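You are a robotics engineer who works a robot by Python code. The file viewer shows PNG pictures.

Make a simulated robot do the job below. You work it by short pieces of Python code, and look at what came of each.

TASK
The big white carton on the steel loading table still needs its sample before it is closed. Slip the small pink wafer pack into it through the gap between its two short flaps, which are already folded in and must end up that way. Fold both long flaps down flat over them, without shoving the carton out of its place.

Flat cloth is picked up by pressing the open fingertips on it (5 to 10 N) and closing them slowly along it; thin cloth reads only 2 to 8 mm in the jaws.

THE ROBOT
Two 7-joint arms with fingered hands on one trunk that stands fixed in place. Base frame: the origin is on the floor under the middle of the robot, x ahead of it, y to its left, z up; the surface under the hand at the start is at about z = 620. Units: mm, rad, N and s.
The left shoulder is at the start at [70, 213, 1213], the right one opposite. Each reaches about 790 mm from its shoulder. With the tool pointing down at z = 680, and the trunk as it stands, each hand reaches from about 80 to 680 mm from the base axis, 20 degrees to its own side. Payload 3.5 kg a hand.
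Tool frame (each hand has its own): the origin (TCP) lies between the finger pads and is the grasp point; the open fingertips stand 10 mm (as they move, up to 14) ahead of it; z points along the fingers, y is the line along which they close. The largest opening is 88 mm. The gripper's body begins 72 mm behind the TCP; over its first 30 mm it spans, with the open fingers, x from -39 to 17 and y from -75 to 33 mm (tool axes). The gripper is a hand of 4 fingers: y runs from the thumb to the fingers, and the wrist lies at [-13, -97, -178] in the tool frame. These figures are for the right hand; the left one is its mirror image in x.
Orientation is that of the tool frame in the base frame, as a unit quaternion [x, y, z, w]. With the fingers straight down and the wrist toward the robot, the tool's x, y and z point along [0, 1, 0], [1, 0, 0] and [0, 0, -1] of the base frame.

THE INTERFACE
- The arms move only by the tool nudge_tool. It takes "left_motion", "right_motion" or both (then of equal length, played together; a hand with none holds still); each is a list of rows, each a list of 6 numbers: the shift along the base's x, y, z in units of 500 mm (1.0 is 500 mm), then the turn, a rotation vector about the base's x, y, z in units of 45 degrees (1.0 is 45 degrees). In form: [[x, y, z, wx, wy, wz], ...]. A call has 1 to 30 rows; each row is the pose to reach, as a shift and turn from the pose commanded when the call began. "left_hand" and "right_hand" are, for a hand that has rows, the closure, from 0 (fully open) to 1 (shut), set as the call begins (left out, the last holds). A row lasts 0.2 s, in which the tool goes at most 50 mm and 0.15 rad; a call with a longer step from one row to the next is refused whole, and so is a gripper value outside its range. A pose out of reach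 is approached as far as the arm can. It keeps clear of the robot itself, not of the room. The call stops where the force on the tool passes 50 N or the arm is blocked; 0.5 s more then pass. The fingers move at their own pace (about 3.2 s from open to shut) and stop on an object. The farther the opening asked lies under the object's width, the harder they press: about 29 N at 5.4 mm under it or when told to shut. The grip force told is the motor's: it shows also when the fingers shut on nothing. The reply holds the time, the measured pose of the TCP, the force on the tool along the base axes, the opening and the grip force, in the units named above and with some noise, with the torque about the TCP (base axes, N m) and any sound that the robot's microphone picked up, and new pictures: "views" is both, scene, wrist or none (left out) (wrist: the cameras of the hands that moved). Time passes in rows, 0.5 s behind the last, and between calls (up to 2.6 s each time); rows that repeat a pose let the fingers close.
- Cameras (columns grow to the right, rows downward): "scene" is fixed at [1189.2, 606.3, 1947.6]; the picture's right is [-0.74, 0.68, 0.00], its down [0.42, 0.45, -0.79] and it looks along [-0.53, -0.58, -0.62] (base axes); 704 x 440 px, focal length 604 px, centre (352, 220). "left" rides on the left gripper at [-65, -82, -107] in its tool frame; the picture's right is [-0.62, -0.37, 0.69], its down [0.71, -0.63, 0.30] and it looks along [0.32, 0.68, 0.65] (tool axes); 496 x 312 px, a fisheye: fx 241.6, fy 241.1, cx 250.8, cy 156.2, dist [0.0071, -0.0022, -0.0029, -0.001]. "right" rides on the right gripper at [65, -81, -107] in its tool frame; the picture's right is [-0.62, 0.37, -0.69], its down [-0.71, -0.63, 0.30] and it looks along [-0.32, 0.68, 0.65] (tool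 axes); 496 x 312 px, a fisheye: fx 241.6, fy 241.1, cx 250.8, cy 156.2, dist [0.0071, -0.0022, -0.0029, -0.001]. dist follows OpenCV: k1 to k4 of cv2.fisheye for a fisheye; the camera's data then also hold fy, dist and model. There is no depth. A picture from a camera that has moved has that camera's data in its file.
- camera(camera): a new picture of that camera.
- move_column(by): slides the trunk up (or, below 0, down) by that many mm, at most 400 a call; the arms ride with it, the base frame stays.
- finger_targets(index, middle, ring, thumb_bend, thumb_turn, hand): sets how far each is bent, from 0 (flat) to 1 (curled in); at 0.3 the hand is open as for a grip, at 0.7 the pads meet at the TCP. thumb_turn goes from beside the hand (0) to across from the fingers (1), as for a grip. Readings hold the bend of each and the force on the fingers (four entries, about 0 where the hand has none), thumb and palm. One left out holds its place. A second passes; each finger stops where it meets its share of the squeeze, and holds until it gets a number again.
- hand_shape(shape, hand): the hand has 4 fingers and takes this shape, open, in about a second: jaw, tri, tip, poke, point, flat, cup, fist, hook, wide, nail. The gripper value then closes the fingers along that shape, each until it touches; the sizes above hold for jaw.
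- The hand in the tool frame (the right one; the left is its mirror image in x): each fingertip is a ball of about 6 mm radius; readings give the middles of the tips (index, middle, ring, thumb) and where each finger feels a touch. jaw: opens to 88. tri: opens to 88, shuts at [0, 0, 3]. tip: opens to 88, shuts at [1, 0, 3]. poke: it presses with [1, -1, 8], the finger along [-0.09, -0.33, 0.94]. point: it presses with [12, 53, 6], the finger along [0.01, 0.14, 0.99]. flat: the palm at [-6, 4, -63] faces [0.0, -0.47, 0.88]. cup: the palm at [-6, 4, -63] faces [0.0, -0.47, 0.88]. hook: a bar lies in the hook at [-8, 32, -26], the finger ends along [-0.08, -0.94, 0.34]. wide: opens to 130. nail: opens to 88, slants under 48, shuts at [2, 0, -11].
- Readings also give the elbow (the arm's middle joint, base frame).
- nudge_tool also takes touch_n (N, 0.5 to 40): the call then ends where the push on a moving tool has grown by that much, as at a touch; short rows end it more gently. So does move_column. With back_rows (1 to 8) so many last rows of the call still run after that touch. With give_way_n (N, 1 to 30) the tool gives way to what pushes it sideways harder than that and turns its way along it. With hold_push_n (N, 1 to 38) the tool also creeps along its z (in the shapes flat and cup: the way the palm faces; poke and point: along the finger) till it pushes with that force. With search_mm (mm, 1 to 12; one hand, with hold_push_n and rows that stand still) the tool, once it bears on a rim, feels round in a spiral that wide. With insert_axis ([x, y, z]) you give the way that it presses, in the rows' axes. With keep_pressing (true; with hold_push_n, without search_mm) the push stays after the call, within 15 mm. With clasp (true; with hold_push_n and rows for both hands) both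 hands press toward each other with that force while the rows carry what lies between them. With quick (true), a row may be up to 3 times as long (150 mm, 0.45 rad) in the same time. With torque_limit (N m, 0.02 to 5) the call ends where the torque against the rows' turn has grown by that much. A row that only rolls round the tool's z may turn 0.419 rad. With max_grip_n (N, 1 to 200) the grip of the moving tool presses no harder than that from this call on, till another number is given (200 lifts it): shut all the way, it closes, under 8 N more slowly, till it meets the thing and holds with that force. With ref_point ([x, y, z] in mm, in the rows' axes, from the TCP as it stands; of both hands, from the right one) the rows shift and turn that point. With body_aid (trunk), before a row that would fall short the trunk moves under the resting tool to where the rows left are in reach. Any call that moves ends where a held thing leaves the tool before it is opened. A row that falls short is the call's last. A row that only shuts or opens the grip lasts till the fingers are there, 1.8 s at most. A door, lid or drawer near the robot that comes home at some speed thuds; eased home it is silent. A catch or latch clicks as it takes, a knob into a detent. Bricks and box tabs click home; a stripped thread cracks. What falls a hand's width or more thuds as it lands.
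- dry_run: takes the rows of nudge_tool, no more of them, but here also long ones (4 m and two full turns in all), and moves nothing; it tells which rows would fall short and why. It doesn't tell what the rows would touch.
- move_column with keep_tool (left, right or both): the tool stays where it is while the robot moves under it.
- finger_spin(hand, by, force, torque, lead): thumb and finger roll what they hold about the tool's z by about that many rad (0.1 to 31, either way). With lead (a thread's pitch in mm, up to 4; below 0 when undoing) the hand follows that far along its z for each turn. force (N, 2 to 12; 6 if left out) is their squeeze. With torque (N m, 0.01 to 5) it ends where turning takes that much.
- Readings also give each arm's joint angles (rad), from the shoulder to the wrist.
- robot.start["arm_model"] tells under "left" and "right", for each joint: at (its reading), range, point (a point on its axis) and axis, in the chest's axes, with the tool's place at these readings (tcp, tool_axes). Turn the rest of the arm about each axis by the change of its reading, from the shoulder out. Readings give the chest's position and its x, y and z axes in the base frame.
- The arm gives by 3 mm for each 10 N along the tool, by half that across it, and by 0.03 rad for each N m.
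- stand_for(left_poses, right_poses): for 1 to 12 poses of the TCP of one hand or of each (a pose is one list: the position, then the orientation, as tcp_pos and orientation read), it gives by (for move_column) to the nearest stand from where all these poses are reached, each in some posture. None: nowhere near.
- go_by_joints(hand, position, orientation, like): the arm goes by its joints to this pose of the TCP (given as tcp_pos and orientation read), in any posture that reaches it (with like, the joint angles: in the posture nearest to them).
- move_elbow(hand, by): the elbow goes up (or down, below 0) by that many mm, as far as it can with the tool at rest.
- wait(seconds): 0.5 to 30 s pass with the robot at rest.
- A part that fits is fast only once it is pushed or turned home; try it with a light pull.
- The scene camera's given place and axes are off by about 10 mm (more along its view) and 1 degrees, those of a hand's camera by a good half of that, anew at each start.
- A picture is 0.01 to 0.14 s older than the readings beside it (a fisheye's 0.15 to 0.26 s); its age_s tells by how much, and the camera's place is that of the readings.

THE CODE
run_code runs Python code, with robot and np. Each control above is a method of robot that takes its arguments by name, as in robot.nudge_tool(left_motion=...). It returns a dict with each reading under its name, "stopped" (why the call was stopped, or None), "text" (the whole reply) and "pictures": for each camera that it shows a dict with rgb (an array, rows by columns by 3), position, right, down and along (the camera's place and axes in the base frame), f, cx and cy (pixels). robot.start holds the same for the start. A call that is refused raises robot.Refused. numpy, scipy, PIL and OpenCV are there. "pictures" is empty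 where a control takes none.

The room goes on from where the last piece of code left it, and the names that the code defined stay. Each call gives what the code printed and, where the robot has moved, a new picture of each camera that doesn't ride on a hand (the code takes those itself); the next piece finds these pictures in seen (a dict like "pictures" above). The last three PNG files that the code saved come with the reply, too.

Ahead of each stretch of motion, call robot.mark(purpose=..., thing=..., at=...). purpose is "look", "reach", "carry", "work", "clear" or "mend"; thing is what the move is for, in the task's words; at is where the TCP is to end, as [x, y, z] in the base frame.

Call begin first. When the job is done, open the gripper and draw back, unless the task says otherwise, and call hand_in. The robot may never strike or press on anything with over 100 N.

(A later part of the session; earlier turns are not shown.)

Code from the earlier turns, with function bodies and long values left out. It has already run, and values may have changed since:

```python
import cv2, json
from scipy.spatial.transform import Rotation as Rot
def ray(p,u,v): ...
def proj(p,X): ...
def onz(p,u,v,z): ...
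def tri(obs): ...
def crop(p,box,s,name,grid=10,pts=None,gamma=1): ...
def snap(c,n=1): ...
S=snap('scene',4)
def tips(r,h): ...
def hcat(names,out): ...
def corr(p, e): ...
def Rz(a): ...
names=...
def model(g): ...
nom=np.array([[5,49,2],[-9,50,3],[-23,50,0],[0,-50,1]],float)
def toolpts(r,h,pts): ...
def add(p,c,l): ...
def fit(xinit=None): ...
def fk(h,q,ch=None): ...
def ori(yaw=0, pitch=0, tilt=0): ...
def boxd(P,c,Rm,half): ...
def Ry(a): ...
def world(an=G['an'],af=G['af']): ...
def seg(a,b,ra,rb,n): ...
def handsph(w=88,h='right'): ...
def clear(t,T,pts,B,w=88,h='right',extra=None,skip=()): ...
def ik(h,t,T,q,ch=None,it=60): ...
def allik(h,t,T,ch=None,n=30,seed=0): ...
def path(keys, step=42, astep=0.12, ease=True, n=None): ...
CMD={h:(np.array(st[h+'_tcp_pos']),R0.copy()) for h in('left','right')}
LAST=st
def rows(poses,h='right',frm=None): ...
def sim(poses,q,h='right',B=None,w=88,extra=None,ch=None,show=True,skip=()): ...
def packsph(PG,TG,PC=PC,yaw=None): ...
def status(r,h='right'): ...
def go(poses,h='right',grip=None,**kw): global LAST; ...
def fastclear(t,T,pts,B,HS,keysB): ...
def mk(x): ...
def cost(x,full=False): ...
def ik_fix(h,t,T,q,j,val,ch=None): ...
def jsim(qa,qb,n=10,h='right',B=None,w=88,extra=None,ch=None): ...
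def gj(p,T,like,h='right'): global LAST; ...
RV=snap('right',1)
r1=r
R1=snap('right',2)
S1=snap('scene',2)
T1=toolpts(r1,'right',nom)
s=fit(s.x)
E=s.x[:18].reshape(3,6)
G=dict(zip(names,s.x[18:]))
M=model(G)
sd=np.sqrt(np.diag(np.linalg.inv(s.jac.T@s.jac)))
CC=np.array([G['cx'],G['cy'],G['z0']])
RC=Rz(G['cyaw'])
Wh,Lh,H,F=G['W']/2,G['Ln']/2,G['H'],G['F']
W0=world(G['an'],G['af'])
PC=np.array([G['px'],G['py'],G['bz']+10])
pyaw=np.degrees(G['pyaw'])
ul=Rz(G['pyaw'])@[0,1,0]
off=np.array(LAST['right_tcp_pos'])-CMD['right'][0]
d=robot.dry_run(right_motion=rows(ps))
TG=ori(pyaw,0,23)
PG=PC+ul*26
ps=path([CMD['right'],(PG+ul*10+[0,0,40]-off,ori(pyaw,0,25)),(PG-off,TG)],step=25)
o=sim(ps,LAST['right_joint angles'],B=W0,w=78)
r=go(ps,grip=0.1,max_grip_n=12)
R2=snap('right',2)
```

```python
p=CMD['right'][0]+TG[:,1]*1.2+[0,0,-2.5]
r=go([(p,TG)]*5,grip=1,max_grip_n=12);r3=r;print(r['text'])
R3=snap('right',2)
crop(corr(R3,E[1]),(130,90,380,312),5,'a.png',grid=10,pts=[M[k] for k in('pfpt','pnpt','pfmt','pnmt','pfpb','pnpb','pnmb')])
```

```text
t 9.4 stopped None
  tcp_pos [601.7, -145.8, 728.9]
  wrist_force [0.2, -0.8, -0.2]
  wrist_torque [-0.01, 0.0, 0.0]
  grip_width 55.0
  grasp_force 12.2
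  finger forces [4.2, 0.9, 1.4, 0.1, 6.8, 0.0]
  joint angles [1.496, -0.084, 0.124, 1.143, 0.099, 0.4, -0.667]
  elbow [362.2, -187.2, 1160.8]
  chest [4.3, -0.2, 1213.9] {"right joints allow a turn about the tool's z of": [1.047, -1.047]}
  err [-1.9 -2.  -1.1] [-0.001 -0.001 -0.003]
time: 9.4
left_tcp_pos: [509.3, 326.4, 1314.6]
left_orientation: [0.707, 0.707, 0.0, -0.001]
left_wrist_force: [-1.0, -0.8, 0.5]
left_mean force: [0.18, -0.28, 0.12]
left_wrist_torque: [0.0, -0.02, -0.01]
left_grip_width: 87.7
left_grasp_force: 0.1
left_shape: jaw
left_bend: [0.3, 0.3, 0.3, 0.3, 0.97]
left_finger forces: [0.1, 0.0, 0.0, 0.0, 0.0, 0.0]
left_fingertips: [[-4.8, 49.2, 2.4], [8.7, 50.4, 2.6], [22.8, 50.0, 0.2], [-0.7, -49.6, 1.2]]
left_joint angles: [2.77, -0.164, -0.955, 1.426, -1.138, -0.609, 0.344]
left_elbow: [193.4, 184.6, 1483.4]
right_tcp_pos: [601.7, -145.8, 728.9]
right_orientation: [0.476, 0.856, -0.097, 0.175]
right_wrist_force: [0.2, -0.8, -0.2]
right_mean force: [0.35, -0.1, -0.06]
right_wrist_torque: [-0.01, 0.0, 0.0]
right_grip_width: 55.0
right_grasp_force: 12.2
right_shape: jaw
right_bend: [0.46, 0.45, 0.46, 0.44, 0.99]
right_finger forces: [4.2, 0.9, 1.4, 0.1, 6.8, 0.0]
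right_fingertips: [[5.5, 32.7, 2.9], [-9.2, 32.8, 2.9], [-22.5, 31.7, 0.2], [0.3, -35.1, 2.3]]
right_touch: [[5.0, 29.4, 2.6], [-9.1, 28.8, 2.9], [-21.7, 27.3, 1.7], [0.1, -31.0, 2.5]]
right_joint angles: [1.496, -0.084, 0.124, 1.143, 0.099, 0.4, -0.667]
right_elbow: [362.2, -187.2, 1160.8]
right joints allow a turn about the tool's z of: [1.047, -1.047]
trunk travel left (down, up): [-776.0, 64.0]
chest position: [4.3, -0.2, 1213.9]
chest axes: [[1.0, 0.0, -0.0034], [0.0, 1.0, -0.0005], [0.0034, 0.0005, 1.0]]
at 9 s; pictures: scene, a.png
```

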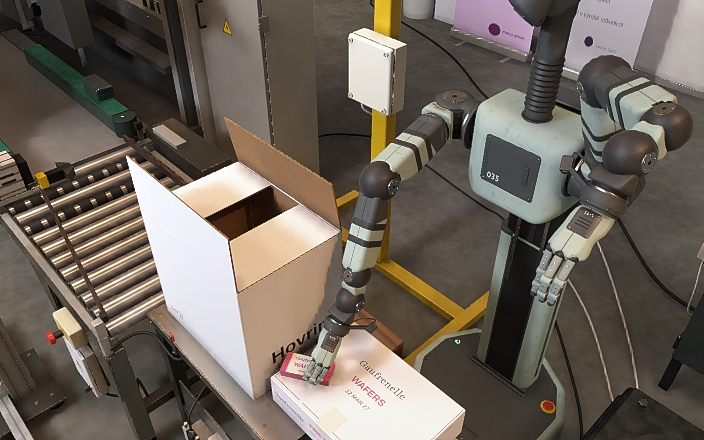

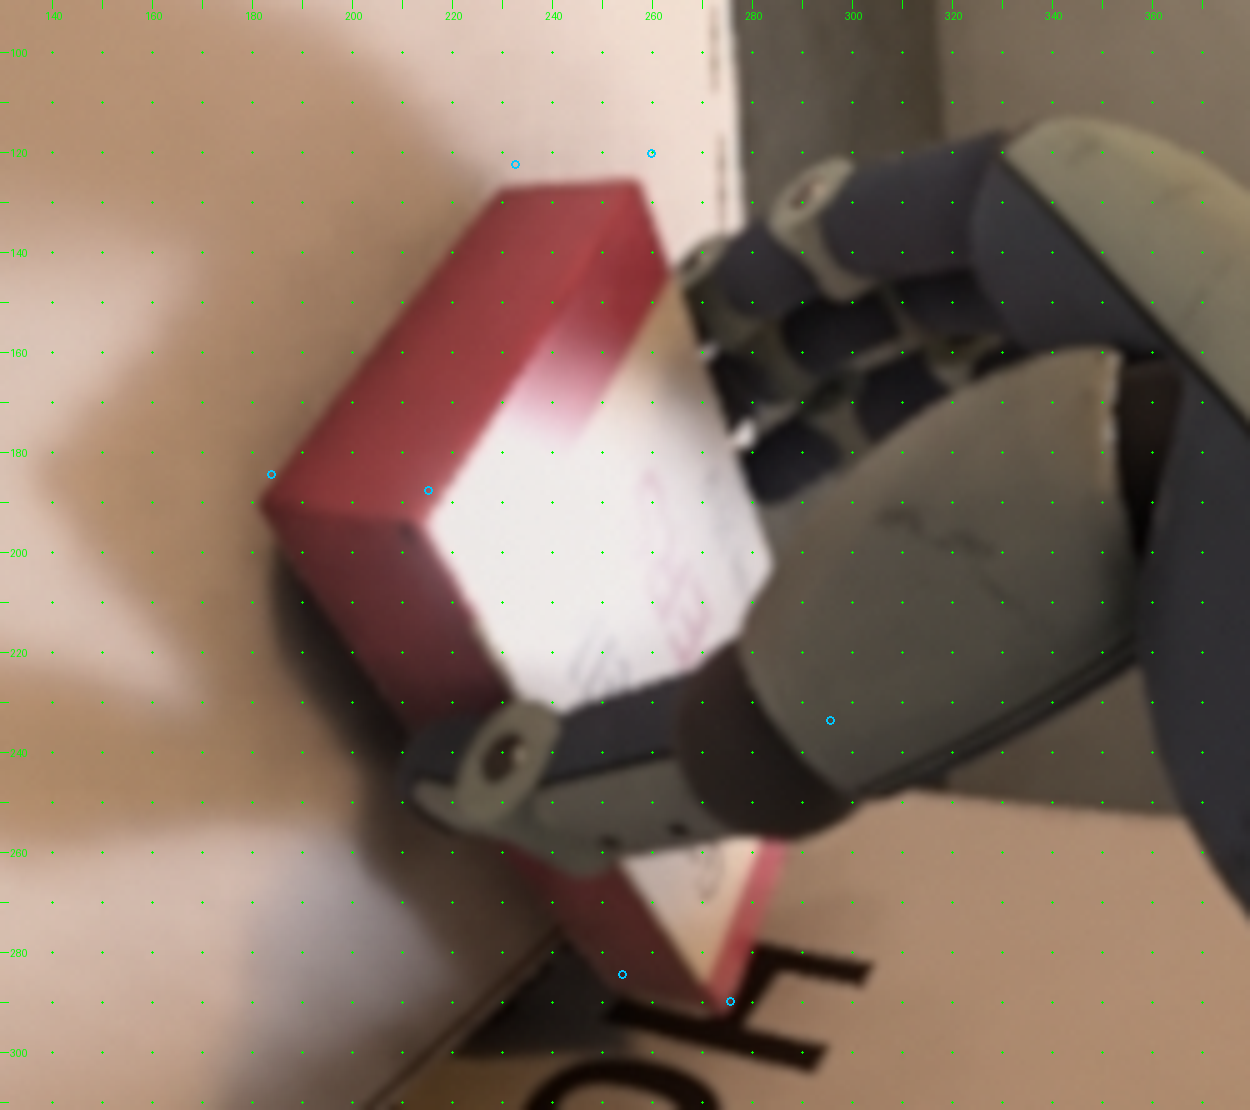

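```python
pg=np.array(r3['right_tcp_pos']);Tg=Rot.from_quat(r3['right_orientation']).as_matrix()
EX=packsph(pg,Tg,PC-Tg[:,1]*2.5);print((PC-pg)@Tg)
gapc=(M['gnp']+M['gfm'])/2;print(gapc)
q3=np.array(r3['right_joint angles'])
TRl=ori(-89.5,-3,-8);PRl=np.array([590,gapc[1],990.])
def trial(keys,q,tail=None,extra=EX,w=58,show=True,B=None,**kw):
    ps=path(keys,**kw);full=ps+(path([keys[-1],tail]) if tail else [])
    o=sim(full,q,B=B or W0,w=w,extra=extra,show=show);print(len(ps),'rows')
    rr=rows(full)
    if len(rr)>30: rr=[rr[i] for i in np.linspace(0,len(rr)-1,30).round().astype(int)]
    print(robot.dry_run(right_motion=rr)['text'].split('\n')[0]);return ps
keys=[CMD['right'],(np.array([592,-125,800.]),ori(28,0,22)),(np.array([590,-140,1040.]),ori(-15,0,10)),(np.array([590,-270,1125.]),ori(-60,0,0)),(np.array([590,-440,1115.]),ori(-86,-3,-7)),(np.array([590,gapc[1],1085.]),TRl)]
ps=trial(keys,q3,(PRl,TRl),astep=0.135)
```

```text
[-22.516   1.6    13.638]
[ 577.55  -464.149 1008.932]
0 [ 599. -136.  751.] [ 1.57 -0.1   0.15  1.22  0.14  0.4  -0.64] e0.000 elb [ 363. -180. 1184.] pack-wp:20 fing-box:25 thumb-box:28
1 [ 593. -126.  790.] [ 1.7  -0.1   0.22  1.37  0.23  0.41 -0.57] e0.000 elb [ 364. -176. 1224.] pack-wp:30 fore-fn:54 fing-box:64
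2 [ 591. -125.  830.] [ 1.83 -0.09  0.27  1.48  0.31  0.39 -0.49] e0.000 elb [ 361. -179. 1261.] pack-wp:29 fore-fn:61 cuff-wp:88
3 [ 591. -126.  871.] [ 1.94 -0.07  0.33  1.56  0.41  0.34 -0.39] e0.000 elb [ 354. -183. 1294.] pack-wp:28 fore-fn:71 cuff-wp:91
4 [ 591. -128.  912.] [ 2.05 -0.05  0.39  1.61  0.51  0.26 -0.28] e0.000 elb [ 344. -186. 1324.] pack-wp:27 fore-fn:86 cuff-wp:94
5 [ 590. -130.  952.] [ 2.14 -0.04  0.44  1.63  0.61  0.16 -0.17] e0.000 elb [ 332. -189. 1349.] pack-wp:26 fing-wp:92 palm-wp:102
6 [ 590. -133.  987.] [ 2.21 -0.03  0.49  1.62  0.69  0.06 -0.07] e0.000 elb [ 321. -191. 1369.] pack-wp:26 fing-wp:84 palm-wp:106
7 [ 590. -136. 1018.] [ 2.27 -0.02  0.52  1.59  0.77 -0.04  0.02] e0.000 elb [ 312. -192. 1382.] pack-wp:20 fing-wp:77 thumb-wp:110
8 [ 590. -140. 1042.] [ 2.3  -0.02  0.55  1.55  0.84 -0.14  0.09] e0.000 elb [ 306. -191. 1391.] pack-wp:20 fing-wp:76 thumb-wp:114
9 [ 590. -150. 1062.] [ 2.33 -0.02  0.55  1.51  0.91 -0.22  0.16] e0.000 elb [ 301. -192. 1397.] pack-wp:21 fing-wp:76 thumb-wp:117
10 [ 590. -165. 1081.] [ 2.35 -0.01  0.55  1.48  0.97 -0.28  0.22] e0.000 elb [ 297. -195. 1402.] pack-sp:34 fing-wp:79 cuff-fn:114
11 [ 590. -186. 1098.] [ 2.37  0.01  0.54  1.45  1.03 -0.33  0.27] e0.000 elb [ 294. -200. 1407.] pack-sp:49 fing-sp:85 cuff-fn:108
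12 [ 590. -211. 1112.] [ 2.38  0.03  0.51  1.41  1.08 -0.37  0.31] e0.000 elb [ 292. -208. 1409.] pack-sp:60 fing-ff:90 cuff-fn:103
13 [ 590. -239. 1121.] [ 2.38  0.06  0.49  1.38  1.12 -0.4   0.35] e0.000 elb [ 292. -217. 1409.] pack-fn:64 fing-ff:95 cuff-fn:98
14 [ 590. -269. 1125.] [ 2.37  0.09  0.45  1.34  1.16 -0.42  0.39] e0.000 elb [ 294. -228. 1407.] pack-fn:61 cuff-fn:94 fing-ff:100
15 [ 590. -306. 1125.] [ 2.36  0.14  0.41  1.3   1.17 -0.43  0.43] e0.000 elb [ 296. -244. 1402.] pack-fn:61 cuff-fn:94 palm-fn:101
16 [ 590. -347. 1123.] [ 2.34  0.2   0.37  1.24  1.18 -0.44  0.44] e0.000 elb [ 298. -262. 1396.] pack-fn:62 cuff-fn:94 palm-fn:100
17 [ 590. -388. 1121.] [ 2.31  0.25  0.32  1.17  1.18 -0.45  0.44] e0.000 elb [ 301. -279. 1387.] pack-sp:58 cuff-fn:94 palm-fn:98
18 [ 590. -428. 1117.] [ 2.27  0.3   0.27  1.07  1.17 -0.48  0.44] e0.000 elb [ 306. -293. 1374.] pack-sp:54 cuff-fn:92 palm-fn:95
19 [ 590. -455. 1101.] [ 2.22  0.33  0.25  1.01  1.15 -0.47  0.46] e0.000 elb [ 311. -303. 1360.] pack-sp:41 cuff-fn:84 fing-sm:84
20 [ 590. -464. 1085.] [ 2.19  0.35  0.25  1.01  1.14 -0.44  0.49] e0.000 elb [ 314. -309. 1351.] pack-sp:33 fing-sm:66 thumb-sp:74
21 [ 590. -464. 1066.] [ 2.16  0.37  0.27  1.03  1.12 -0.41  0.53] e0.000 elb [ 317. -312. 1344.] pack-sp:26 fing-sm:49 thumb-sp:56
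22 [ 590. -464. 1032.] [ 2.1   0.39  0.29  1.06  1.08 -0.35  0.58] e0.000 elb [ 322. -318. 1329.] fing-sm:23 pack-sp:27 thumb-sp:28
23 [ 590. -464. 1005.] [ 2.05  0.4   0.3   1.07  1.05 -0.31  0.62] e0.000 elb [ 327. -321. 1316.] fing-sm:9 thumb-sp:17 pack-sp:29
24 [ 590. -464.  990.] [ 2.02  0.41  0.31  1.06  1.03 -0.29  0.63] e0.001 elb [ 329. -322. 1307.] fing-sm:2 thumb-sp:15 pack-sp:29
21 rows
every row is in reach
at 9 s; pictures: scene
```

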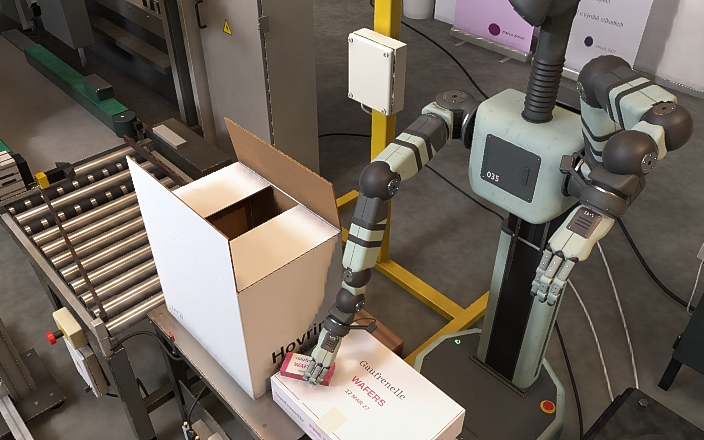

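```python
TRl=ori(-89.5,0,-10);PRl=np.array([595,gapc[1]+2,1000.])
keys=[CMD['right'],(np.array([601,-139,765.]),ori(pyaw,0,23)),(np.array([592,-112,860.]),ori(22,0,21)),(np.array([590,-120,1045.]),ori(-15,0,10)),(np.array([595,-270,1130.]),ori(-60,0,0)),(np.array([595,-435,1118.]),ori(-86,0,-8)),(np.array([595,gapc[1]+2,1085.]),TRl)]
ps=path(keys,astep=0.135);o=sim(ps,q3,B=W0,w=58,extra=EX,show=False);print([a[2] for a in o])
d=robot.dry_run(right_motion=rows(ps));print(d['text'])
if d['text'].startswith('every'):
    robot.mark(purpose='carry',thing='small pink wafer pack',at=list(map(float,PRl)))
    r=go(ps);r4=r;print(r['right_fingertips'])
    R4=snap('right',3);S4=snap('scene',2)
    crop(corr(R4,E[1]),(0,0,496,312),3,'a.png',grid=20,pts=[M[k] for k in('gnp','gfp','gnm','gfm','nhm','fhm','ntm','ftm')],gamma=.75)
    crop(corr(S4,E[0]),(160,80,360,260),6,'b.png',pts=list(tips(r,'right'))+[M[k] for k in('gnp','gnm','nhm','nhp','ntm','ntp')])
```

```text
[15, 25, 37, 42, 42, 43, 44, 39, 40, 38, 41, 52, 64, 68, 65, 65, 67, 61, 54, 38, 31]
every row is in reach
right fingertips at the last pose, as now bent (base frame): [[601.0, -494.0, 1083.0], [587.0, -495.0, 1080.0], [573.0, -494.0, 1081.0], [595.0, -426.0, 1083.0]]
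t 14.6 stopped None
  tcp_pos [596.4, -461.4, 1083.3]
  wrist_force [0.0, 0.0, -0.6]
  wrist_torque [0.0, -0.01, 0.0]
  grip_width 53.7
  grasp_force 11.6
  finger forces [6.8, 3.5, 1.3, 0.1, 11.4, 0.0]
  joint angles [2.21, 0.346, 0.253, 1.089, 1.126, -0.363, 0.572]
  elbow [311.3, -306.2, 1357.6]
  chest [3.4, -1.0, 1212.5] {"right joints allow a turn about the tool's z of": [0.349, -2.793]}
  err [ 1.4  0.7 -1.7] [-0.003  0.002  0.001]
[[4.9, 33.5, 3.2], [-9.2, 32.8, 2.9], [-22.5, 31.7, 0.2], [-0.2, -33.9, 0.8]]
at 15 s; pictures: scene, a.png, b.png
```

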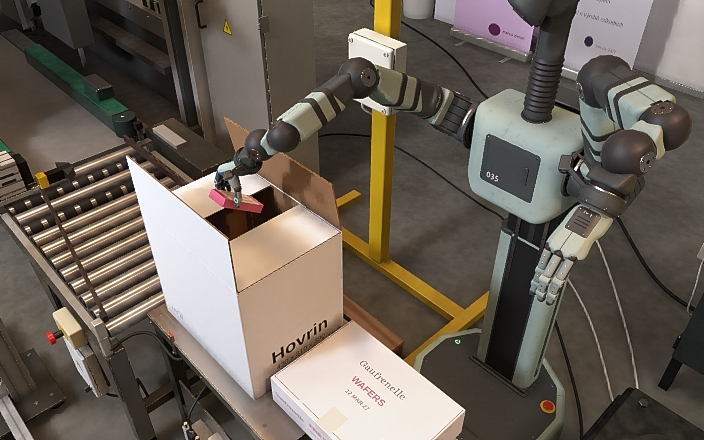

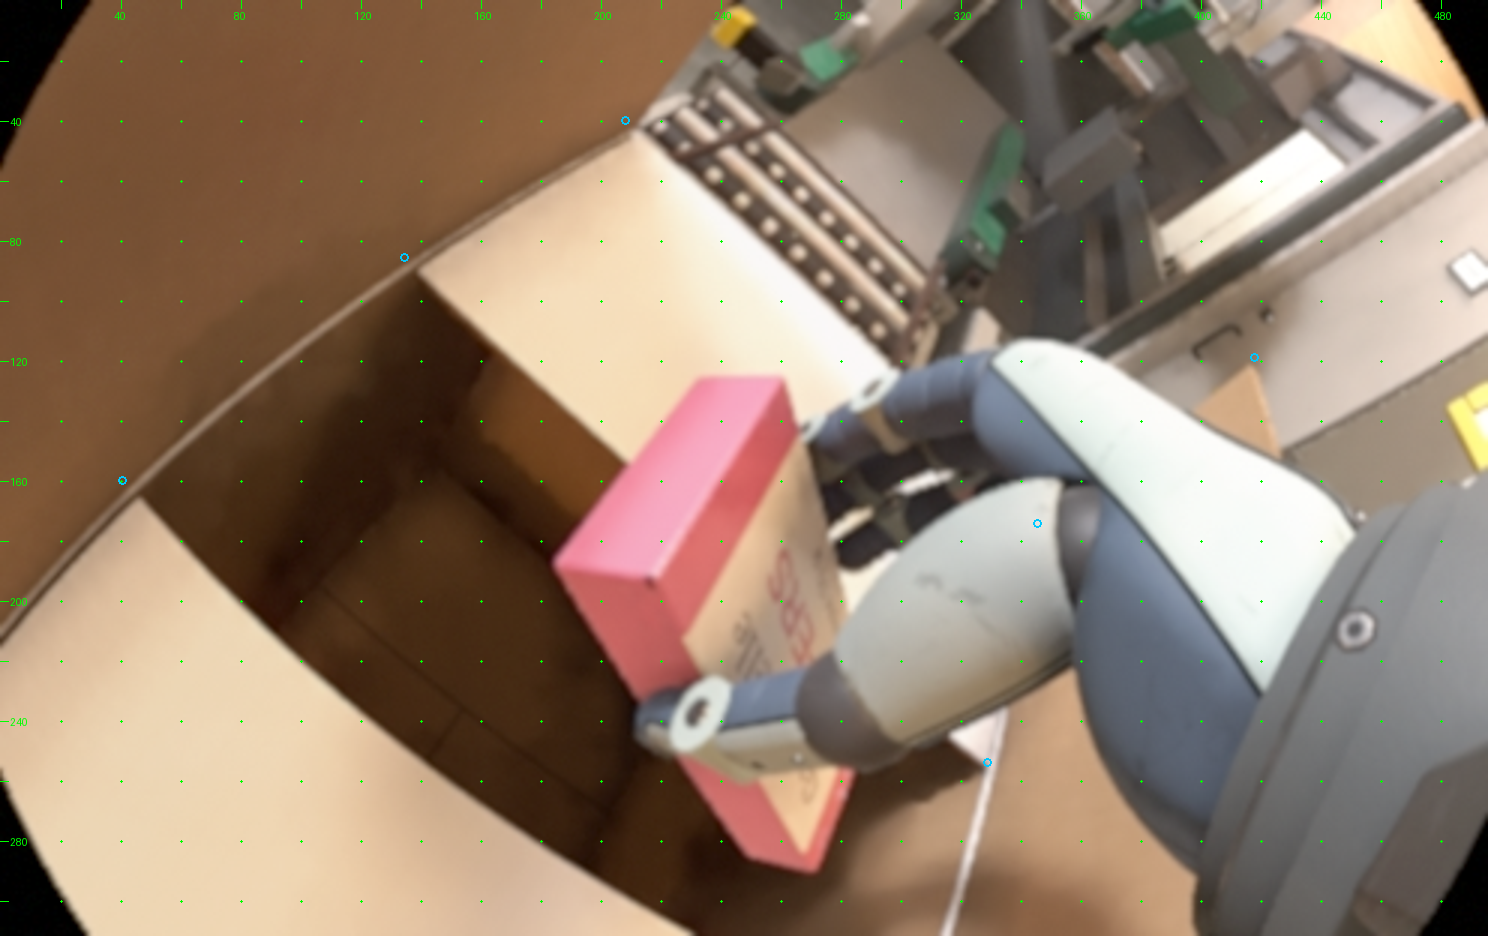

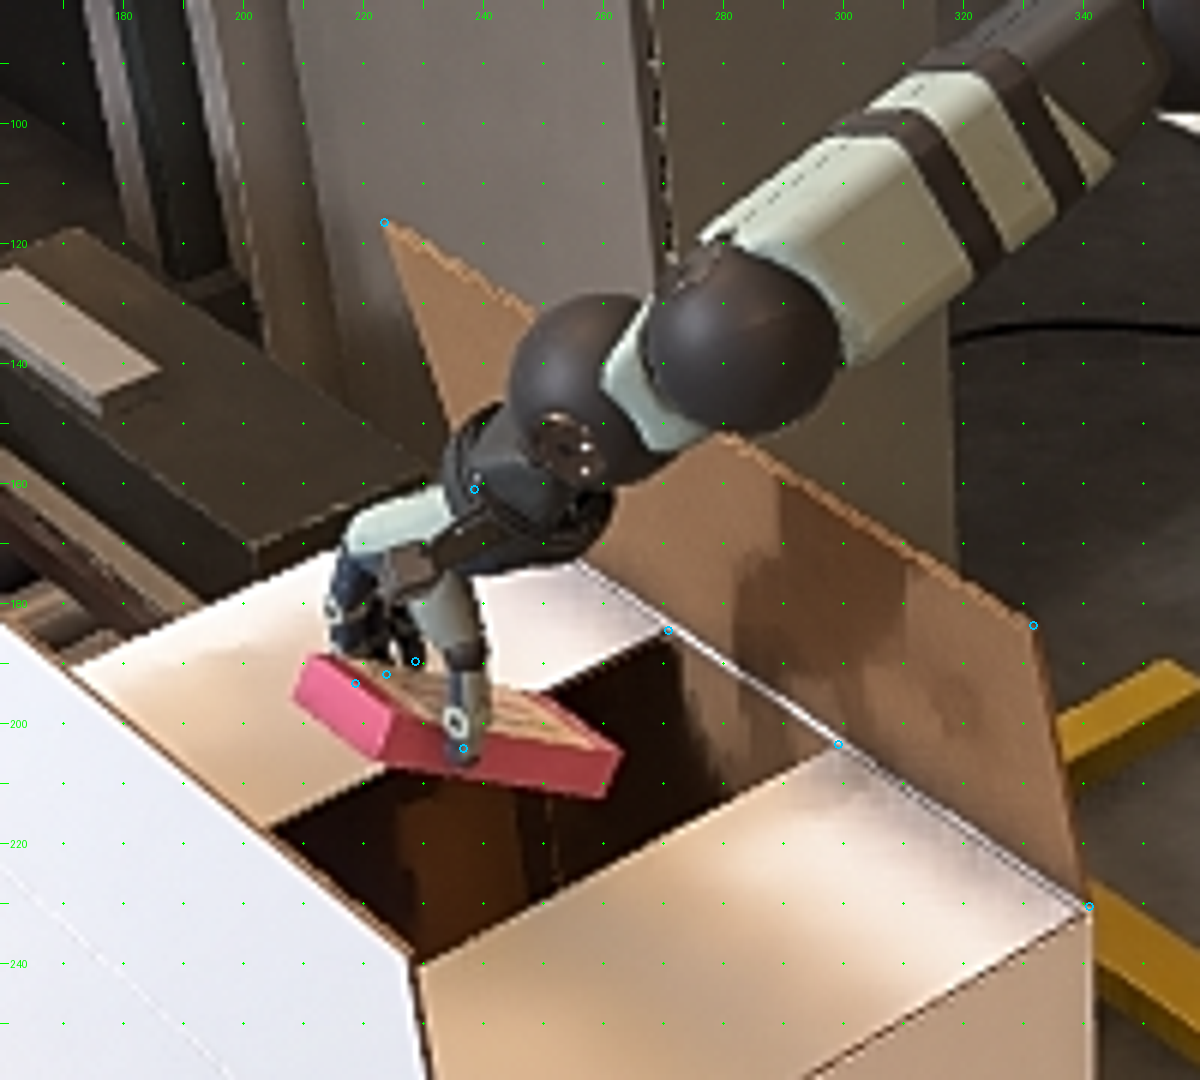

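```python
Rc=corr(R4,E[1])
for n,uv in dict(gfm=(139,90),m1=(175,124),m2=(208,153.5),gnm=(327,255),gfp=(46.5,166),p1=(100,218),p2=(160,263),p3=(230,311),fhm=(211,43)).items():print(n,onz(Rc,*uv,1009).round(1))
p4=np.array(r4['right_tcp_pos']);T4=Rot.from_quat(r4['right_orientation']).as_matrix()
def intool(u,v,x):
    o,d=ray(Rc,u,v);o=(o-p4)@T4;d=d@T4;return (o+d*(x-o[0])/d[0]).round(1)
print('PIP',intool(290,129,14),'DIP',intool(268,142,12),'knuckle',intool(332,118,16),'thumb IP',intool(232,237,8))
Sc=corr(S4,E[0])
for n,a,b in(('PIP',(290,129),(214.7,181)),('thIP',(232,237),(235.5,199.7)),('thMP',(278,232),(237.5,189))):
    X,e=tri([(Rc,*a),(Sc,*b)]);print(n,((X-p4)@T4).round(1),e)
```

```text
gfm [ 720.2 -521.8 1009. ]
m1 [ 668.  -521.3 1009. ]
m2 [ 623.6 -521.6 1009. ]
gnm [ 431.5 -521.2 1009. ]
gfp [ 718.9 -403.9 1009. ]
p1 [ 659.  -405.6 1009. ]
p2 [ 601.8 -407.9 1009. ]
p3 [ 528.  -404.9 1009. ]
fhm [ 725.3 -675.2 1009. ]
PIP [ 14.   27.4 -35.5] DIP [ 12.   27.8 -15.9] knuckle [ 16.   13.4 -67.4] thumb IP [  8.  -43.1 -22.3]
PIP [  2.5  54.8 -19.6] [1.0, 1.0]
thIP [  6.6 -40.4 -17.6] [1.4, 1.4]
thMP [  2.4 -38.5 -43.4] [0.3, 0.3]
at 15 s; pictures: none, as the robot has not moved
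```

```python
off=np.array(LAST['right_tcp_pos'])-CMD['right'][0]
PRl=np.array([598,-464.5,978.]);TRl=ori(-89.7,0,-8)
ps=path([CMD['right'],(np.array([597,-464.5,1040.])-off,TRl),(PRl-off,TRl)],step=22)
o=sim(ps,LAST['right_joint angles'],B=W0,w=55,extra=EX)
print(clear(*ps[-1],fk('right',o[-1][0])[2],W0,55))
d=robot.dry_run(right_motion=rows(ps));print(d['text'])
c=clear(*ps[-1],fk('right',o[-1][0])[2],W0,55)
if d['text'].startswith('every') and min(c[k][0] for k in('fore','wrist','cuff','cam','upper'))>20:
    robot.mark(purpose='carry',thing='small pink wafer pack',at=list(map(float,PRl)))
    r=go(ps);r5=r
    R5=snap('right',2);S5=snap('scene',2)
    crop(corr(R5,E[1]),(0,0,496,312),3,'a.png',grid=20,gamma=.75)
    crop(corr(S5,E[0]),(160,100,360,280),6,'b.png',grid=0)
```

```text
0 [ 595. -463. 1073.] [ 2.17  0.34  0.25  1.05  1.11 -0.38  0.57] e0.000 elb [ 318. -304. 1347.] pack-sp:29 fing-sm:57 thumb-sp:61
1 [ 595. -465. 1051.] [ 2.11  0.34  0.25  1.03  1.1  -0.37  0.58] e0.000 elb [ 325. -304. 1334.] pack-sm:29 fing-sm:38 thumb-sp:42
2 [ 596. -465. 1029.] [ 2.07  0.35  0.26  1.03  1.07 -0.34  0.61] e0.000 elb [ 329. -306. 1323.] fing-sm:22 thumb-sp:26 pack-sm:29
3 [ 596. -465. 1007.] [ 2.03  0.35  0.27  1.03  1.05 -0.31  0.64] e0.000 elb [ 333. -308. 1311.] fing-sm:11 thumb-sp:19 pack-sm:29
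4 [ 596. -465.  990.] [ 1.99  0.36  0.27  1.03  1.03 -0.29  0.66] e0.000 elb [ 337. -309. 1301.] fing-sm:3 thumb-sp:16 pack-sm:29
5 [ 597. -465.  980.] [ 1.97  0.36  0.27  1.02  1.02 -0.28  0.67] e0.000 elb [ 338. -309. 1295.] fing-sm:3 thumb-sp:13 fore-fn:25
{'fing': (3, 'sm'), 'thumb': (13, 'sp'), 'palm': (40, 'sm'), 'cuff': (50, 'sp'), 'cam': (58, 'ff'), 'wrist': (54, 'fn'), 'fore': (25, 'fn'), 'upper': (117, 'fn')}
every row is in reach
right fingertips at the last pose, as now bent (base frame): [[602.0, -498.0, 977.0], [588.0, -498.0, 975.0], [574.0, -497.0, 976.0], [597.0, -431.0, 978.0]]
t 16.2 stopped None
  tcp_pos [595.6, -465.6, 980.5]
  wrist_force [0.5, -0.7, -1.5]
  wrist_torque [-0.02, 0.03, 0.01]
  grip_width 53.7
  grasp_force 11.9
  finger forces [6.8, 3.6, 1.3, 0.0, 11.3, 0.0]
  joint angles [1.991, 0.368, 0.276, 1.056, 1.021, -0.271, 0.677]
  elbow [333.4, -312.3, 1297.8]
  chest [3.5, -1.0, 1212.5] {"right joints allow a turn about the tool's z of": [0.349, -2.618]}
  err [-1.  -0.4  0.8] [ 0.002 -0.     0.001]
at 16 s; pictures: scene, a.png, b.png
```

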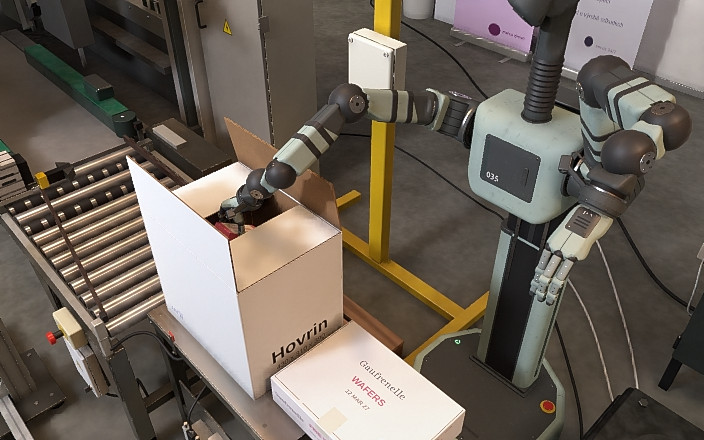

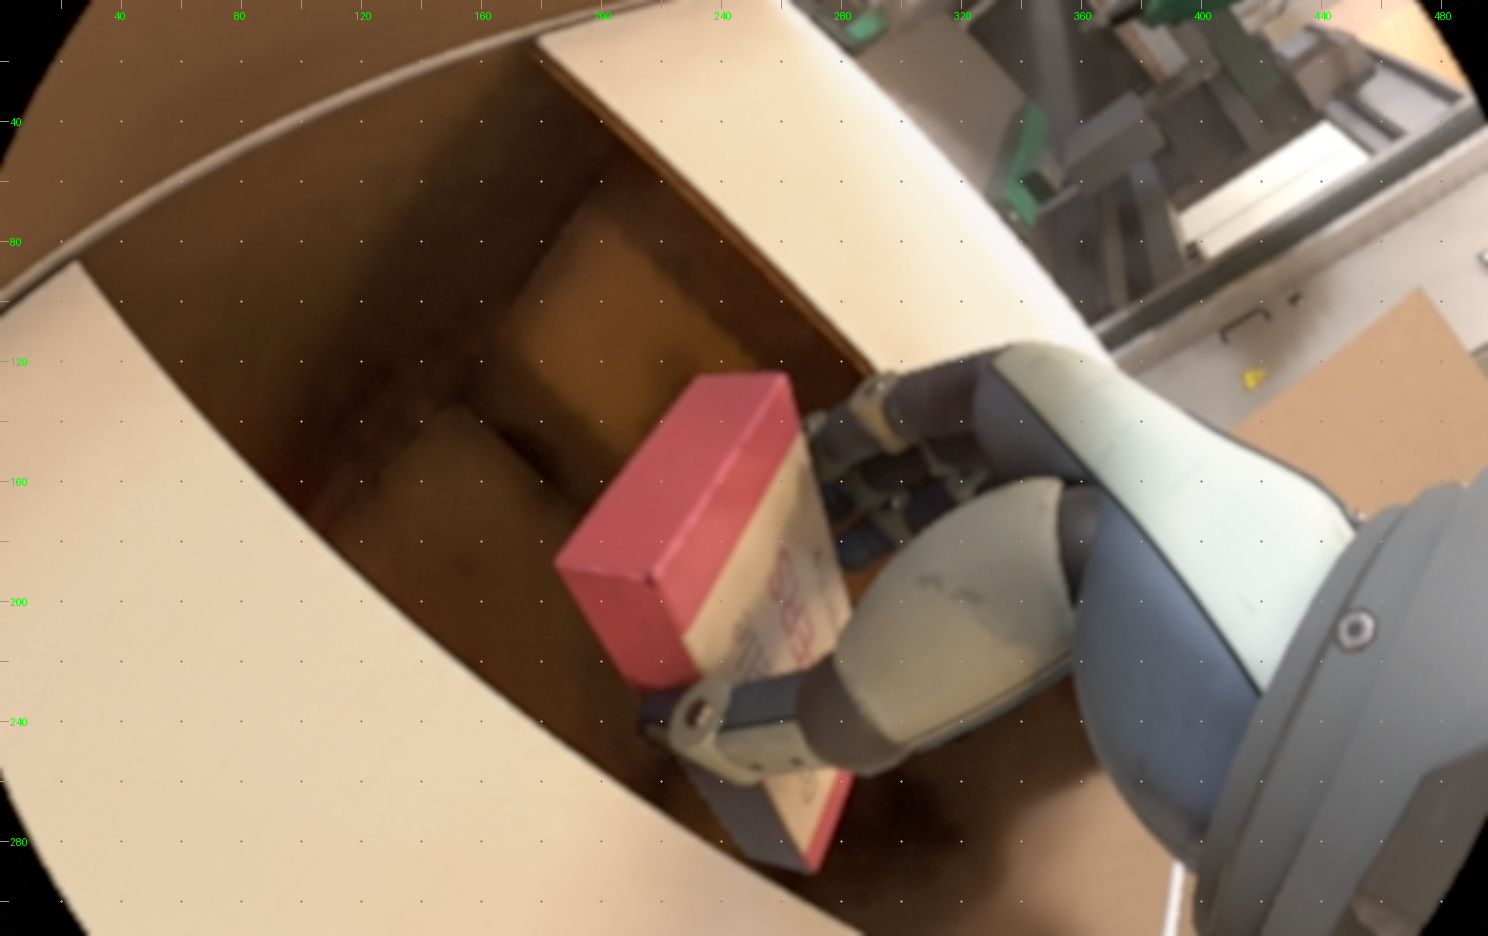

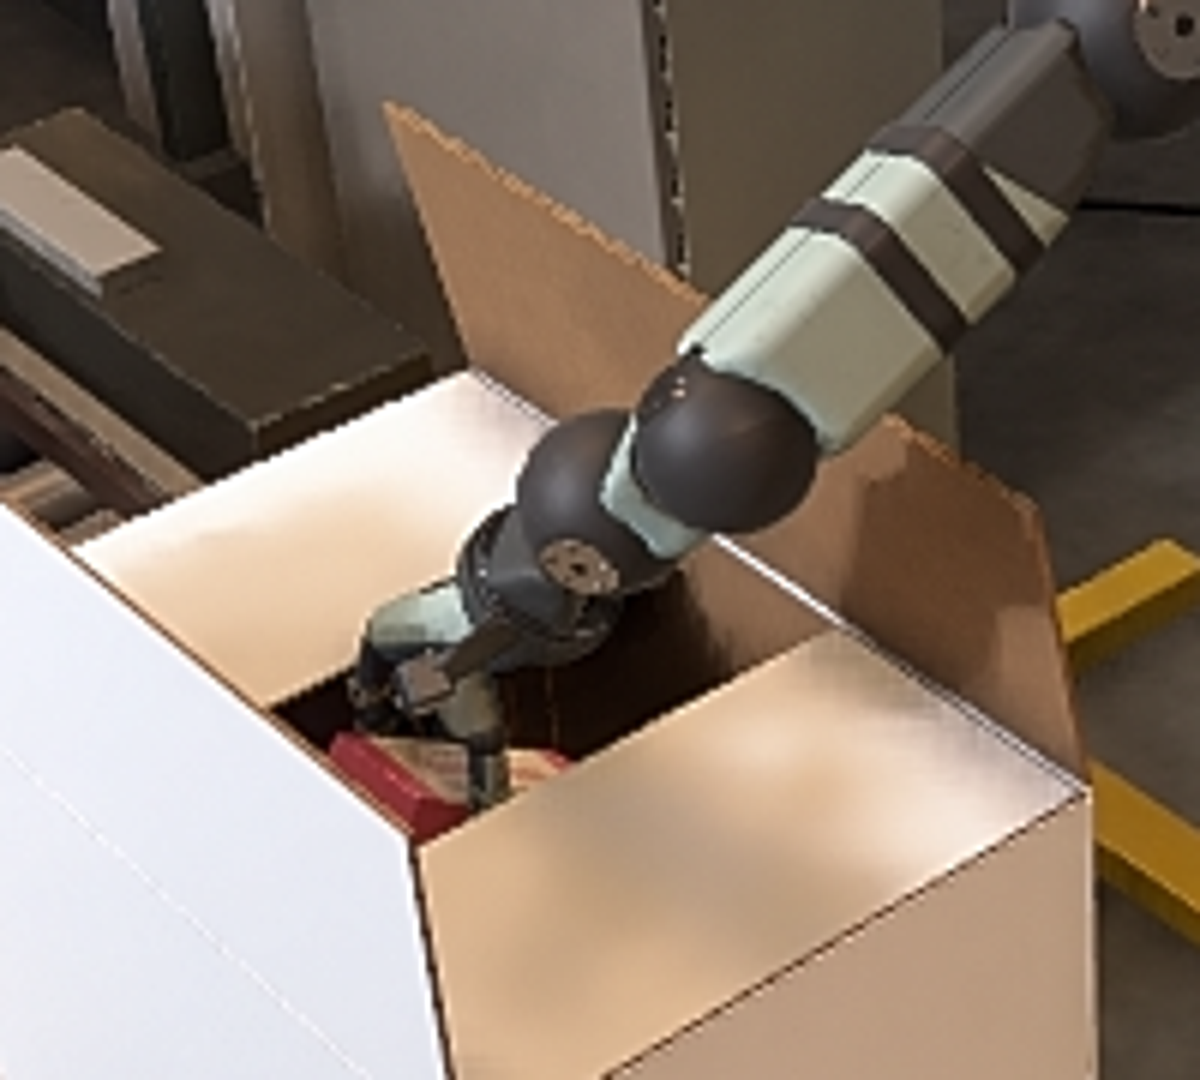

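```python
robot.mark(purpose='clear',thing='small pink wafer pack',at=list(map(float,PRl)))
r=go([CMD['right']]*2,grip=0.25);r6=r;print(r['right_fingertips']);print([l for l in r['text'].split('\n') if not l.startswith(('left_','right_'))])
R6=snap('right',3);S6=snap('scene',4)
crop(corr(R6,E[1]),(0,0,496,312),3,'a.png',grid=20,gamma=.6)
```

```text
t 17.5 stopped None
  tcp_pos [595.5, -465.9, 980.4]
  wrist_force [-0.1, 0.4, 0.4]
  wrist_torque [-0.01, -0.02, 0.0]
  grip_width 66.3
  grasp_force 0.1
  finger forces [0.0, 0.0, 0.1, 0.1, 0.0, 0.0]
  joint angles [1.99, 0.368, 0.276, 1.056, 1.019, -0.271, 0.675]
  elbow [333.4, -312.3, 1297.8]
  chest [3.3, -0.8, 1212.5] {"right joints allow a turn about the tool's z of": [0.349, -2.618], 'heard': 'thud'}
  err [-1.1 -0.7  0.7] [ 0.002 -0.     0.001]
[[4.7, 38.5, 2.7], [-8.8, 38.7, 3.6], [-23.3, 39.2, 0.4], [-0.4, -40.0, 2.0]]
['time: 17.5', "right joints allow a turn about the tool's z of: [0.349, -2.618]", 'trunk travel left (down, up): [-776.0, 64.0]', 'chest position: [3.3, -0.8, 1212.5]', 'chest axes: [[1.0, 0.0, -0.0035], [0.0, 1.0, 0.0005], [0.0035, -0.0005, 1.0]]', 'heard: thud']
at 18 s; pictures: scene, a.png
```

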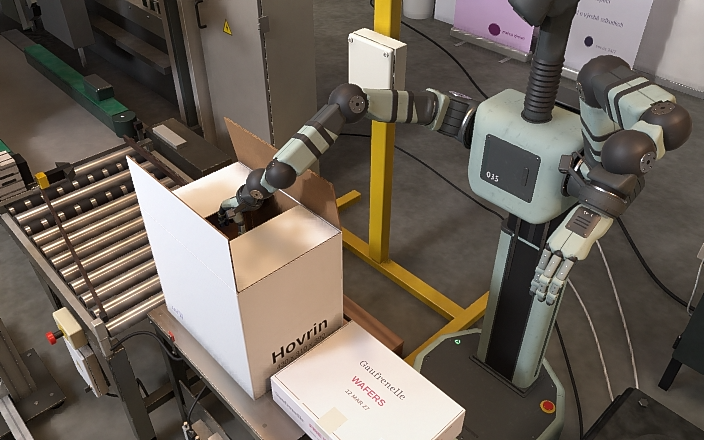

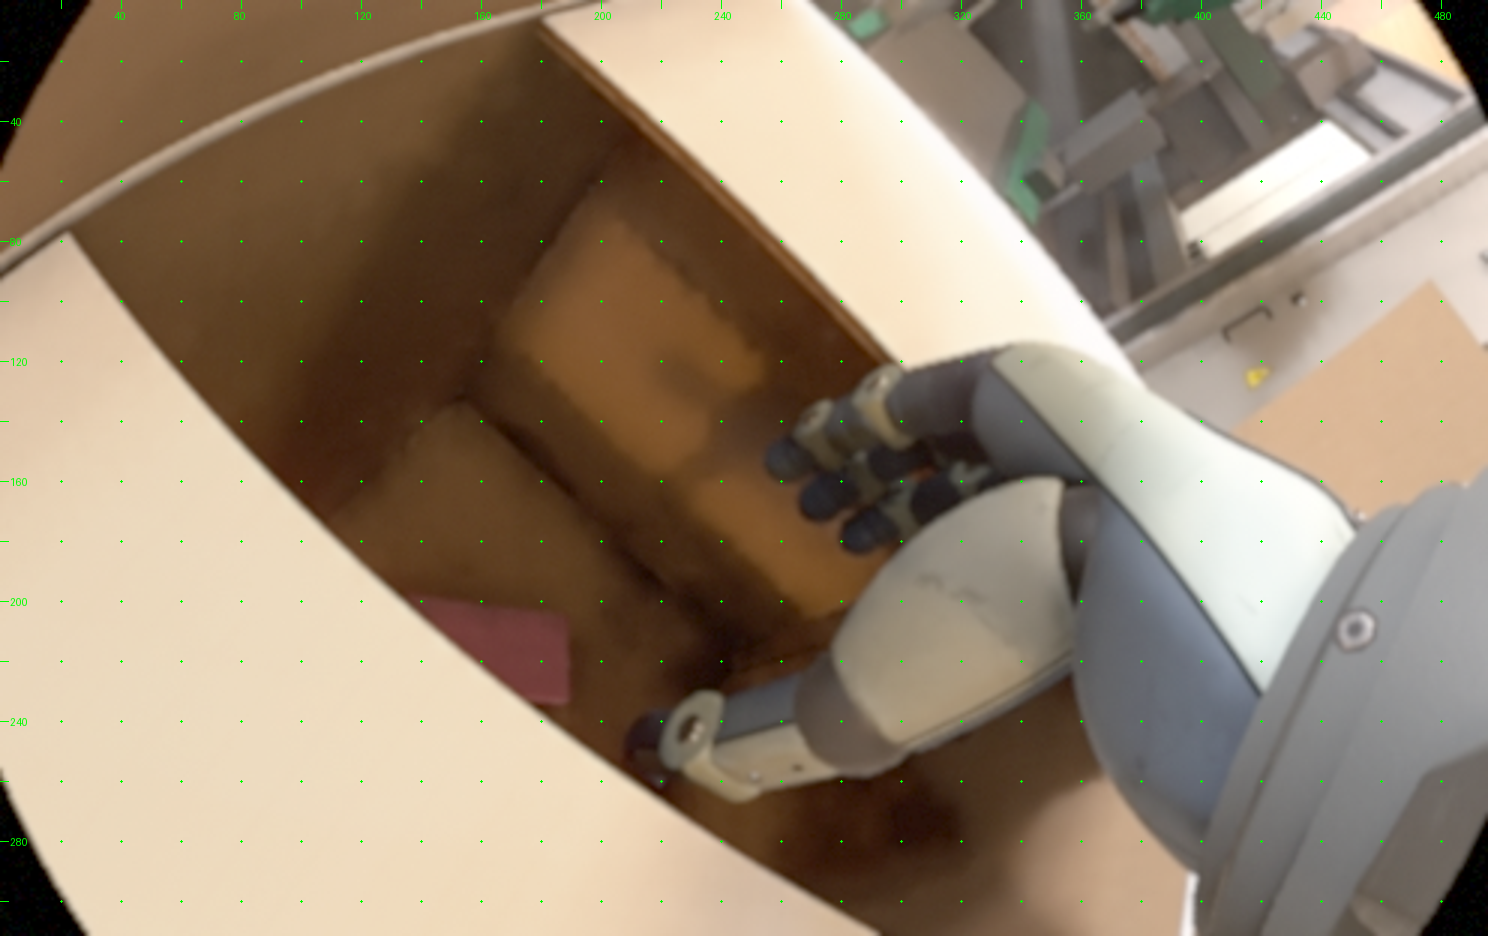

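```python
def shift(A,B,u,v,h=9):
    a=cv2.cvtColor(A['rgb'],cv2.COLOR_RGB2GRAY);b=cv2.cvtColor(B['rgb'],cv2.COLOR_RGB2GRAY)
    p,_,_=cv2.calcOpticalFlowPyrLK(a,b,np.float32([[[u,v]]]),None,winSize=(2*h+1,2*h+1),maxLevel=1)
    return (p[0,0]-[u,v]).round(2)
FE=dict(H=(275,357),n=(323,324),fbp=(254,399),logo=(176,312),ftm=(126,155),ntm=(223.5,117),fhp=(237,292),nhp=(341,231),box=(465,410))
for n,uv in FE.items():print(n,shift(S,S5,*uv),shift(S5,S6,*uv))
Rc5=corr(R5,E[1]);Rc6=corr(R6,E[1])
print(onz(Rc5,178,12.5,1009),onz(Rc5,26,86.5,1009));print(onz(Rc6,179.5,6.5,1009),onz(Rc6,23,76.7,1009))
```

```text
H [0.07 0.24] [-0. -0.]
n [-0.    0.03] [-0. -0.]
fbp [0.04 0.05] [-0.01 -0.01]
logo [-0.01  0.03] [0.   0.01]
ftm [ 0.01 -0.  ] [-0. -0.]
ntm [-0.06 -0.02] [0.01 0.01]
fhp [ 0.   -0.03] [-0. -0.]
nhp [-0.12 -0.05] [-0.  0.]
box [0.01 0.01] [0. 0.]
[ 714.439 -515.463 1009.   ] [ 713.04  -404.079 1009.   ]
[ 719.411 -522.863 1009.   ] [ 718.549 -405.674 1009.   ]
at 18 s; pictures: none, as the robot has not moved
```

```python
def handsph(w=88,h='right'):
    y=w/2+6; d={}
    d['fing']=np.vstack([np.vstack([seg([x,y,z],[x,26+y*.38,z-16],6.3,7.5,3),seg([x,26+y*.38,z-16],[x*1.1,37,z-36],7.5,8.5,3),seg([x*1.1,37,z-36],[x*1.2,20,-68],8.5,10,5)]) for x,z in((5,2.6),(-9,3.3),(-23,.3))])
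    d['thumb']=np.vstack([seg([0,-y-1,1.6],[0,-21-y*.6,-19],6.5,9,3),seg([0,-21-y*.6,-19],[0,-33-y*.15,-44],9,11,3),seg([0,-33-y*.15,-44],[0,-25,-80],12,16,4)])
    d['palm']=np.vstack([seg([x,14,-72],[x*.8-3,-35,-100],16,20,4) for x in(4,-23)])
    d['cuff']=seg([-13,-55,-122],[-13,-97,-178],40,42,4)
    d['cam']=np.array([[69,-88,-114,22],[45,-75,-118,10]])
    if h=='left':
        for k in d: d[k]=d[k]*[-1,1,1,1]
    return d
HZ=1010.
def hinge(side,y):
    # side -1 near, +1 far: middle of the board at the crease
    p=CC+RC@[side*(Wh-2),y-CC[1],0];p[2]=HZ;return p
def flap_pose(side,a,rad,y,T,w,gap=0):
    a=np.radians(a);u=RC@[-side*np.sin(a),0,np.cos(a)];n=RC@[side*np.cos(a),0,np.sin(a)]
    tp=np.array([[5,w/2+6,2.6],[-9,w/2+6,3.3],[-23,w/2+6,.3]])@T.T
    k=np.argmin(tp@n);c=hinge(side,y)+u*rad+n*(2+6.2+gap)
    p=c-tp[1];p+=n*((tp[1]-tp[k])@n)
    return p,T
q6=np.array(r6['right_joint angles'])
for name,Tn in(('turn',lambda a:ori(-25,np.interp(a,[10,90],[12,-3]),-4)),):
    print(name)
    pre=flap_pose(-1,10,128,-455,Tn(10),66,gap=10)
    p0=CMD['right'][0]
    keys=[CMD['right'],(p0+[0,0,70],TRl),(np.array([560,-460,1160.]),ori(-72,2,-8)),(np.array([470,-450,1205.]),ori(-48,6,-6)),(np.array([392,-440,1185.]),ori(-29,11,-4)),pre]
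    ps=trial(keys,q6,None,extra=None,w=66,astep=.135)
    q=sim(ps,q6,show=False)[-1][0]
    aa=np.arange(10,91,10);arc=[flap_pose(-1,a,128,-455,Tn(a),66) for a in aa]
    o=sim(arc,q,B=[world(np.radians(a),0) for a in aa],w=66)
    print(robot.dry_run(right_motion=rows(ps+arc))['text'])
```

```text
turn
0 [ 597. -465. 1002.] [ 2.02  0.35  0.26  1.03  1.04 -0.31  0.64] e0.000 elb [ 334. -308. 1308.] fing-sm:11 thumb-sp:11 fore-fn:41
1 [ 597. -465. 1043.] [ 2.09  0.34  0.24  1.02  1.09 -0.37  0.59] e0.000 elb [ 327. -304. 1329.] fing-sm:29 thumb-sp:32 cam-ff:58
2 [ 592. -465. 1084.] [ 2.2   0.34  0.23  1.06  1.11 -0.39  0.52] e0.000 elb [ 314. -305. 1355.] fing-sm:67 thumb-sp:69 cam-ff:75
3 [ 580. -463. 1123.] [ 2.35  0.38  0.23  1.2   1.09 -0.34  0.43] e0.000 elb [ 286. -316. 1388.] cuff-fn:80 palm-fn:84 fing-fn:87
4 [ 564. -461. 1155.] [ 2.51  0.43  0.22  1.35  1.06 -0.29  0.33] e0.000 elb [ 253. -329. 1415.] fing-fn:87 palm-fn:88 thumb-fn:88
5 [ 542. -458. 1177.] [ 2.67  0.48  0.2   1.51  1.04 -0.24  0.23] e0.000 elb [ 215. -345. 1435.] thumb-fn:67 fing-fn:79 palm-fn:90
6 [ 513. -455. 1194.] [ 2.84  0.55  0.17  1.67  1.01 -0.19  0.13] e0.000 elb [ 173. -363. 1447.] thumb-fn:43 fing-fn:63 palm-fn:93
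7 [ 483. -452. 1204.] [ 2.95  0.78  0.35  1.78  1.23 -0.04 -0.07] e0.000 elb [ 137. -414. 1420.] thumb-fn:32 fing-fn:51 palm-fn:97
8 [ 452. -448. 1204.] [ 2.96  1.04  0.6   1.88  1.46  0.1  -0.24] e0.024 elb [ 123. -459. 1370.] thumb-fn:37 fing-fn:40 palm-fn:98
9 [ 417. -445. 1198.] [ 2.96  1.13  0.64  1.95  1.46  0.14 -0.35] e0.136 elb [ 118. -473. 1348.] fing-fn:33 thumb-fn:63 palm-fn:99
10 [ 392. -440. 1185.] [ 2.96  1.27  0.7   2.04  1.46  0.2  -0.47] e0.206 elb [ 111. -489. 1313.] fing-fn:29 thumb-fn:85 palm-fn:97
11 [ 392. -435. 1154.] [ 2.96  1.39  0.69  2.14  1.46  0.28 -0.51] e0.179 elb [ 104. -500. 1278.] fing-fn:12 palm-fn:71 thumb-fn:80
12 [ 393. -432. 1136.] [ 2.96  1.45  0.68  2.18  1.46  0.33 -0.52] e0.163 elb [ 102. -504. 1261.] fing-fn:8 palm-fn:58 thumb-fn:76
13 rows
every row is in reach
0 [ 403. -432. 1134.] [ 2.96  1.47  0.68  2.18  1.46  0.33 -0.54] e0.131 elb [ 101. -505. 1257.] fing-fn:-2 palm-fn:50 thumb-fn:66
1 [ 426. -432. 1132.] [ 2.96  1.46  0.69  2.14  1.46  0.3  -0.56] e0.054 elb [ 101. -504. 1259.] fing-fn:-2 palm-fn:54 thumb-fn:62
2 [ 447. -431. 1125.] [ 2.93  1.43  0.67  2.09  1.42  0.28 -0.58] e0.000 elb [ 104. -503. 1266.] fing-fn:-1 thumb-fn:56 palm-fn:58
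3 [ 467. -431. 1115.] [ 2.85  1.34  0.64  2.01  1.3   0.25 -0.59] e0.000 elb [ 117. -497. 1286.] fing-fn:-1 thumb-fn:50 palm-fn:61
4 [ 485. -431. 1101.] [ 2.75  1.27  0.62  1.93  1.2   0.22 -0.6 ] e0.000 elb [ 131. -490. 1300.] fing-fn:-1 thumb-fn:42 palm-fn:65
5 [ 500. -431. 1085.] [ 2.66  1.21  0.61  1.86  1.11  0.19 -0.6 ] e0.000 elb [ 147. -483. 1308.] fing-fn:0 thumb-fn:34 palm-fn:68
6 [ 512. -431. 1065.] [ 2.57  1.16  0.6   1.8   1.04  0.17 -0.6 ] e0.000 elb [ 162. -477. 1311.] fing-fn:0 thumb-fn:25 palm-fn:69
7 [ 519. -431. 1045.] [ 2.49  1.13  0.6   1.75  0.98  0.15 -0.6 ] e0.000 elb [ 175. -472. 1311.] fing-fn:1 thumb-fn:16 palm-fn:69
8 [ 522. -431. 1024.] [ 2.42  1.1   0.59  1.71  0.94  0.13 -0.6 ] e0.000 elb [ 186. -469. 1308.] fing-fn:1 thumb-fn:7 palm-fn:67
every row is in reach
right fingertips at the last pose, as now bent (base frame): [[560.0, -443.0, 1020.0], [554.0, -455.0, 1018.0], [548.0, -468.0, 1021.0], [486.0, -414.0, 1024.0]]
at 18 s; pictures: scene
```

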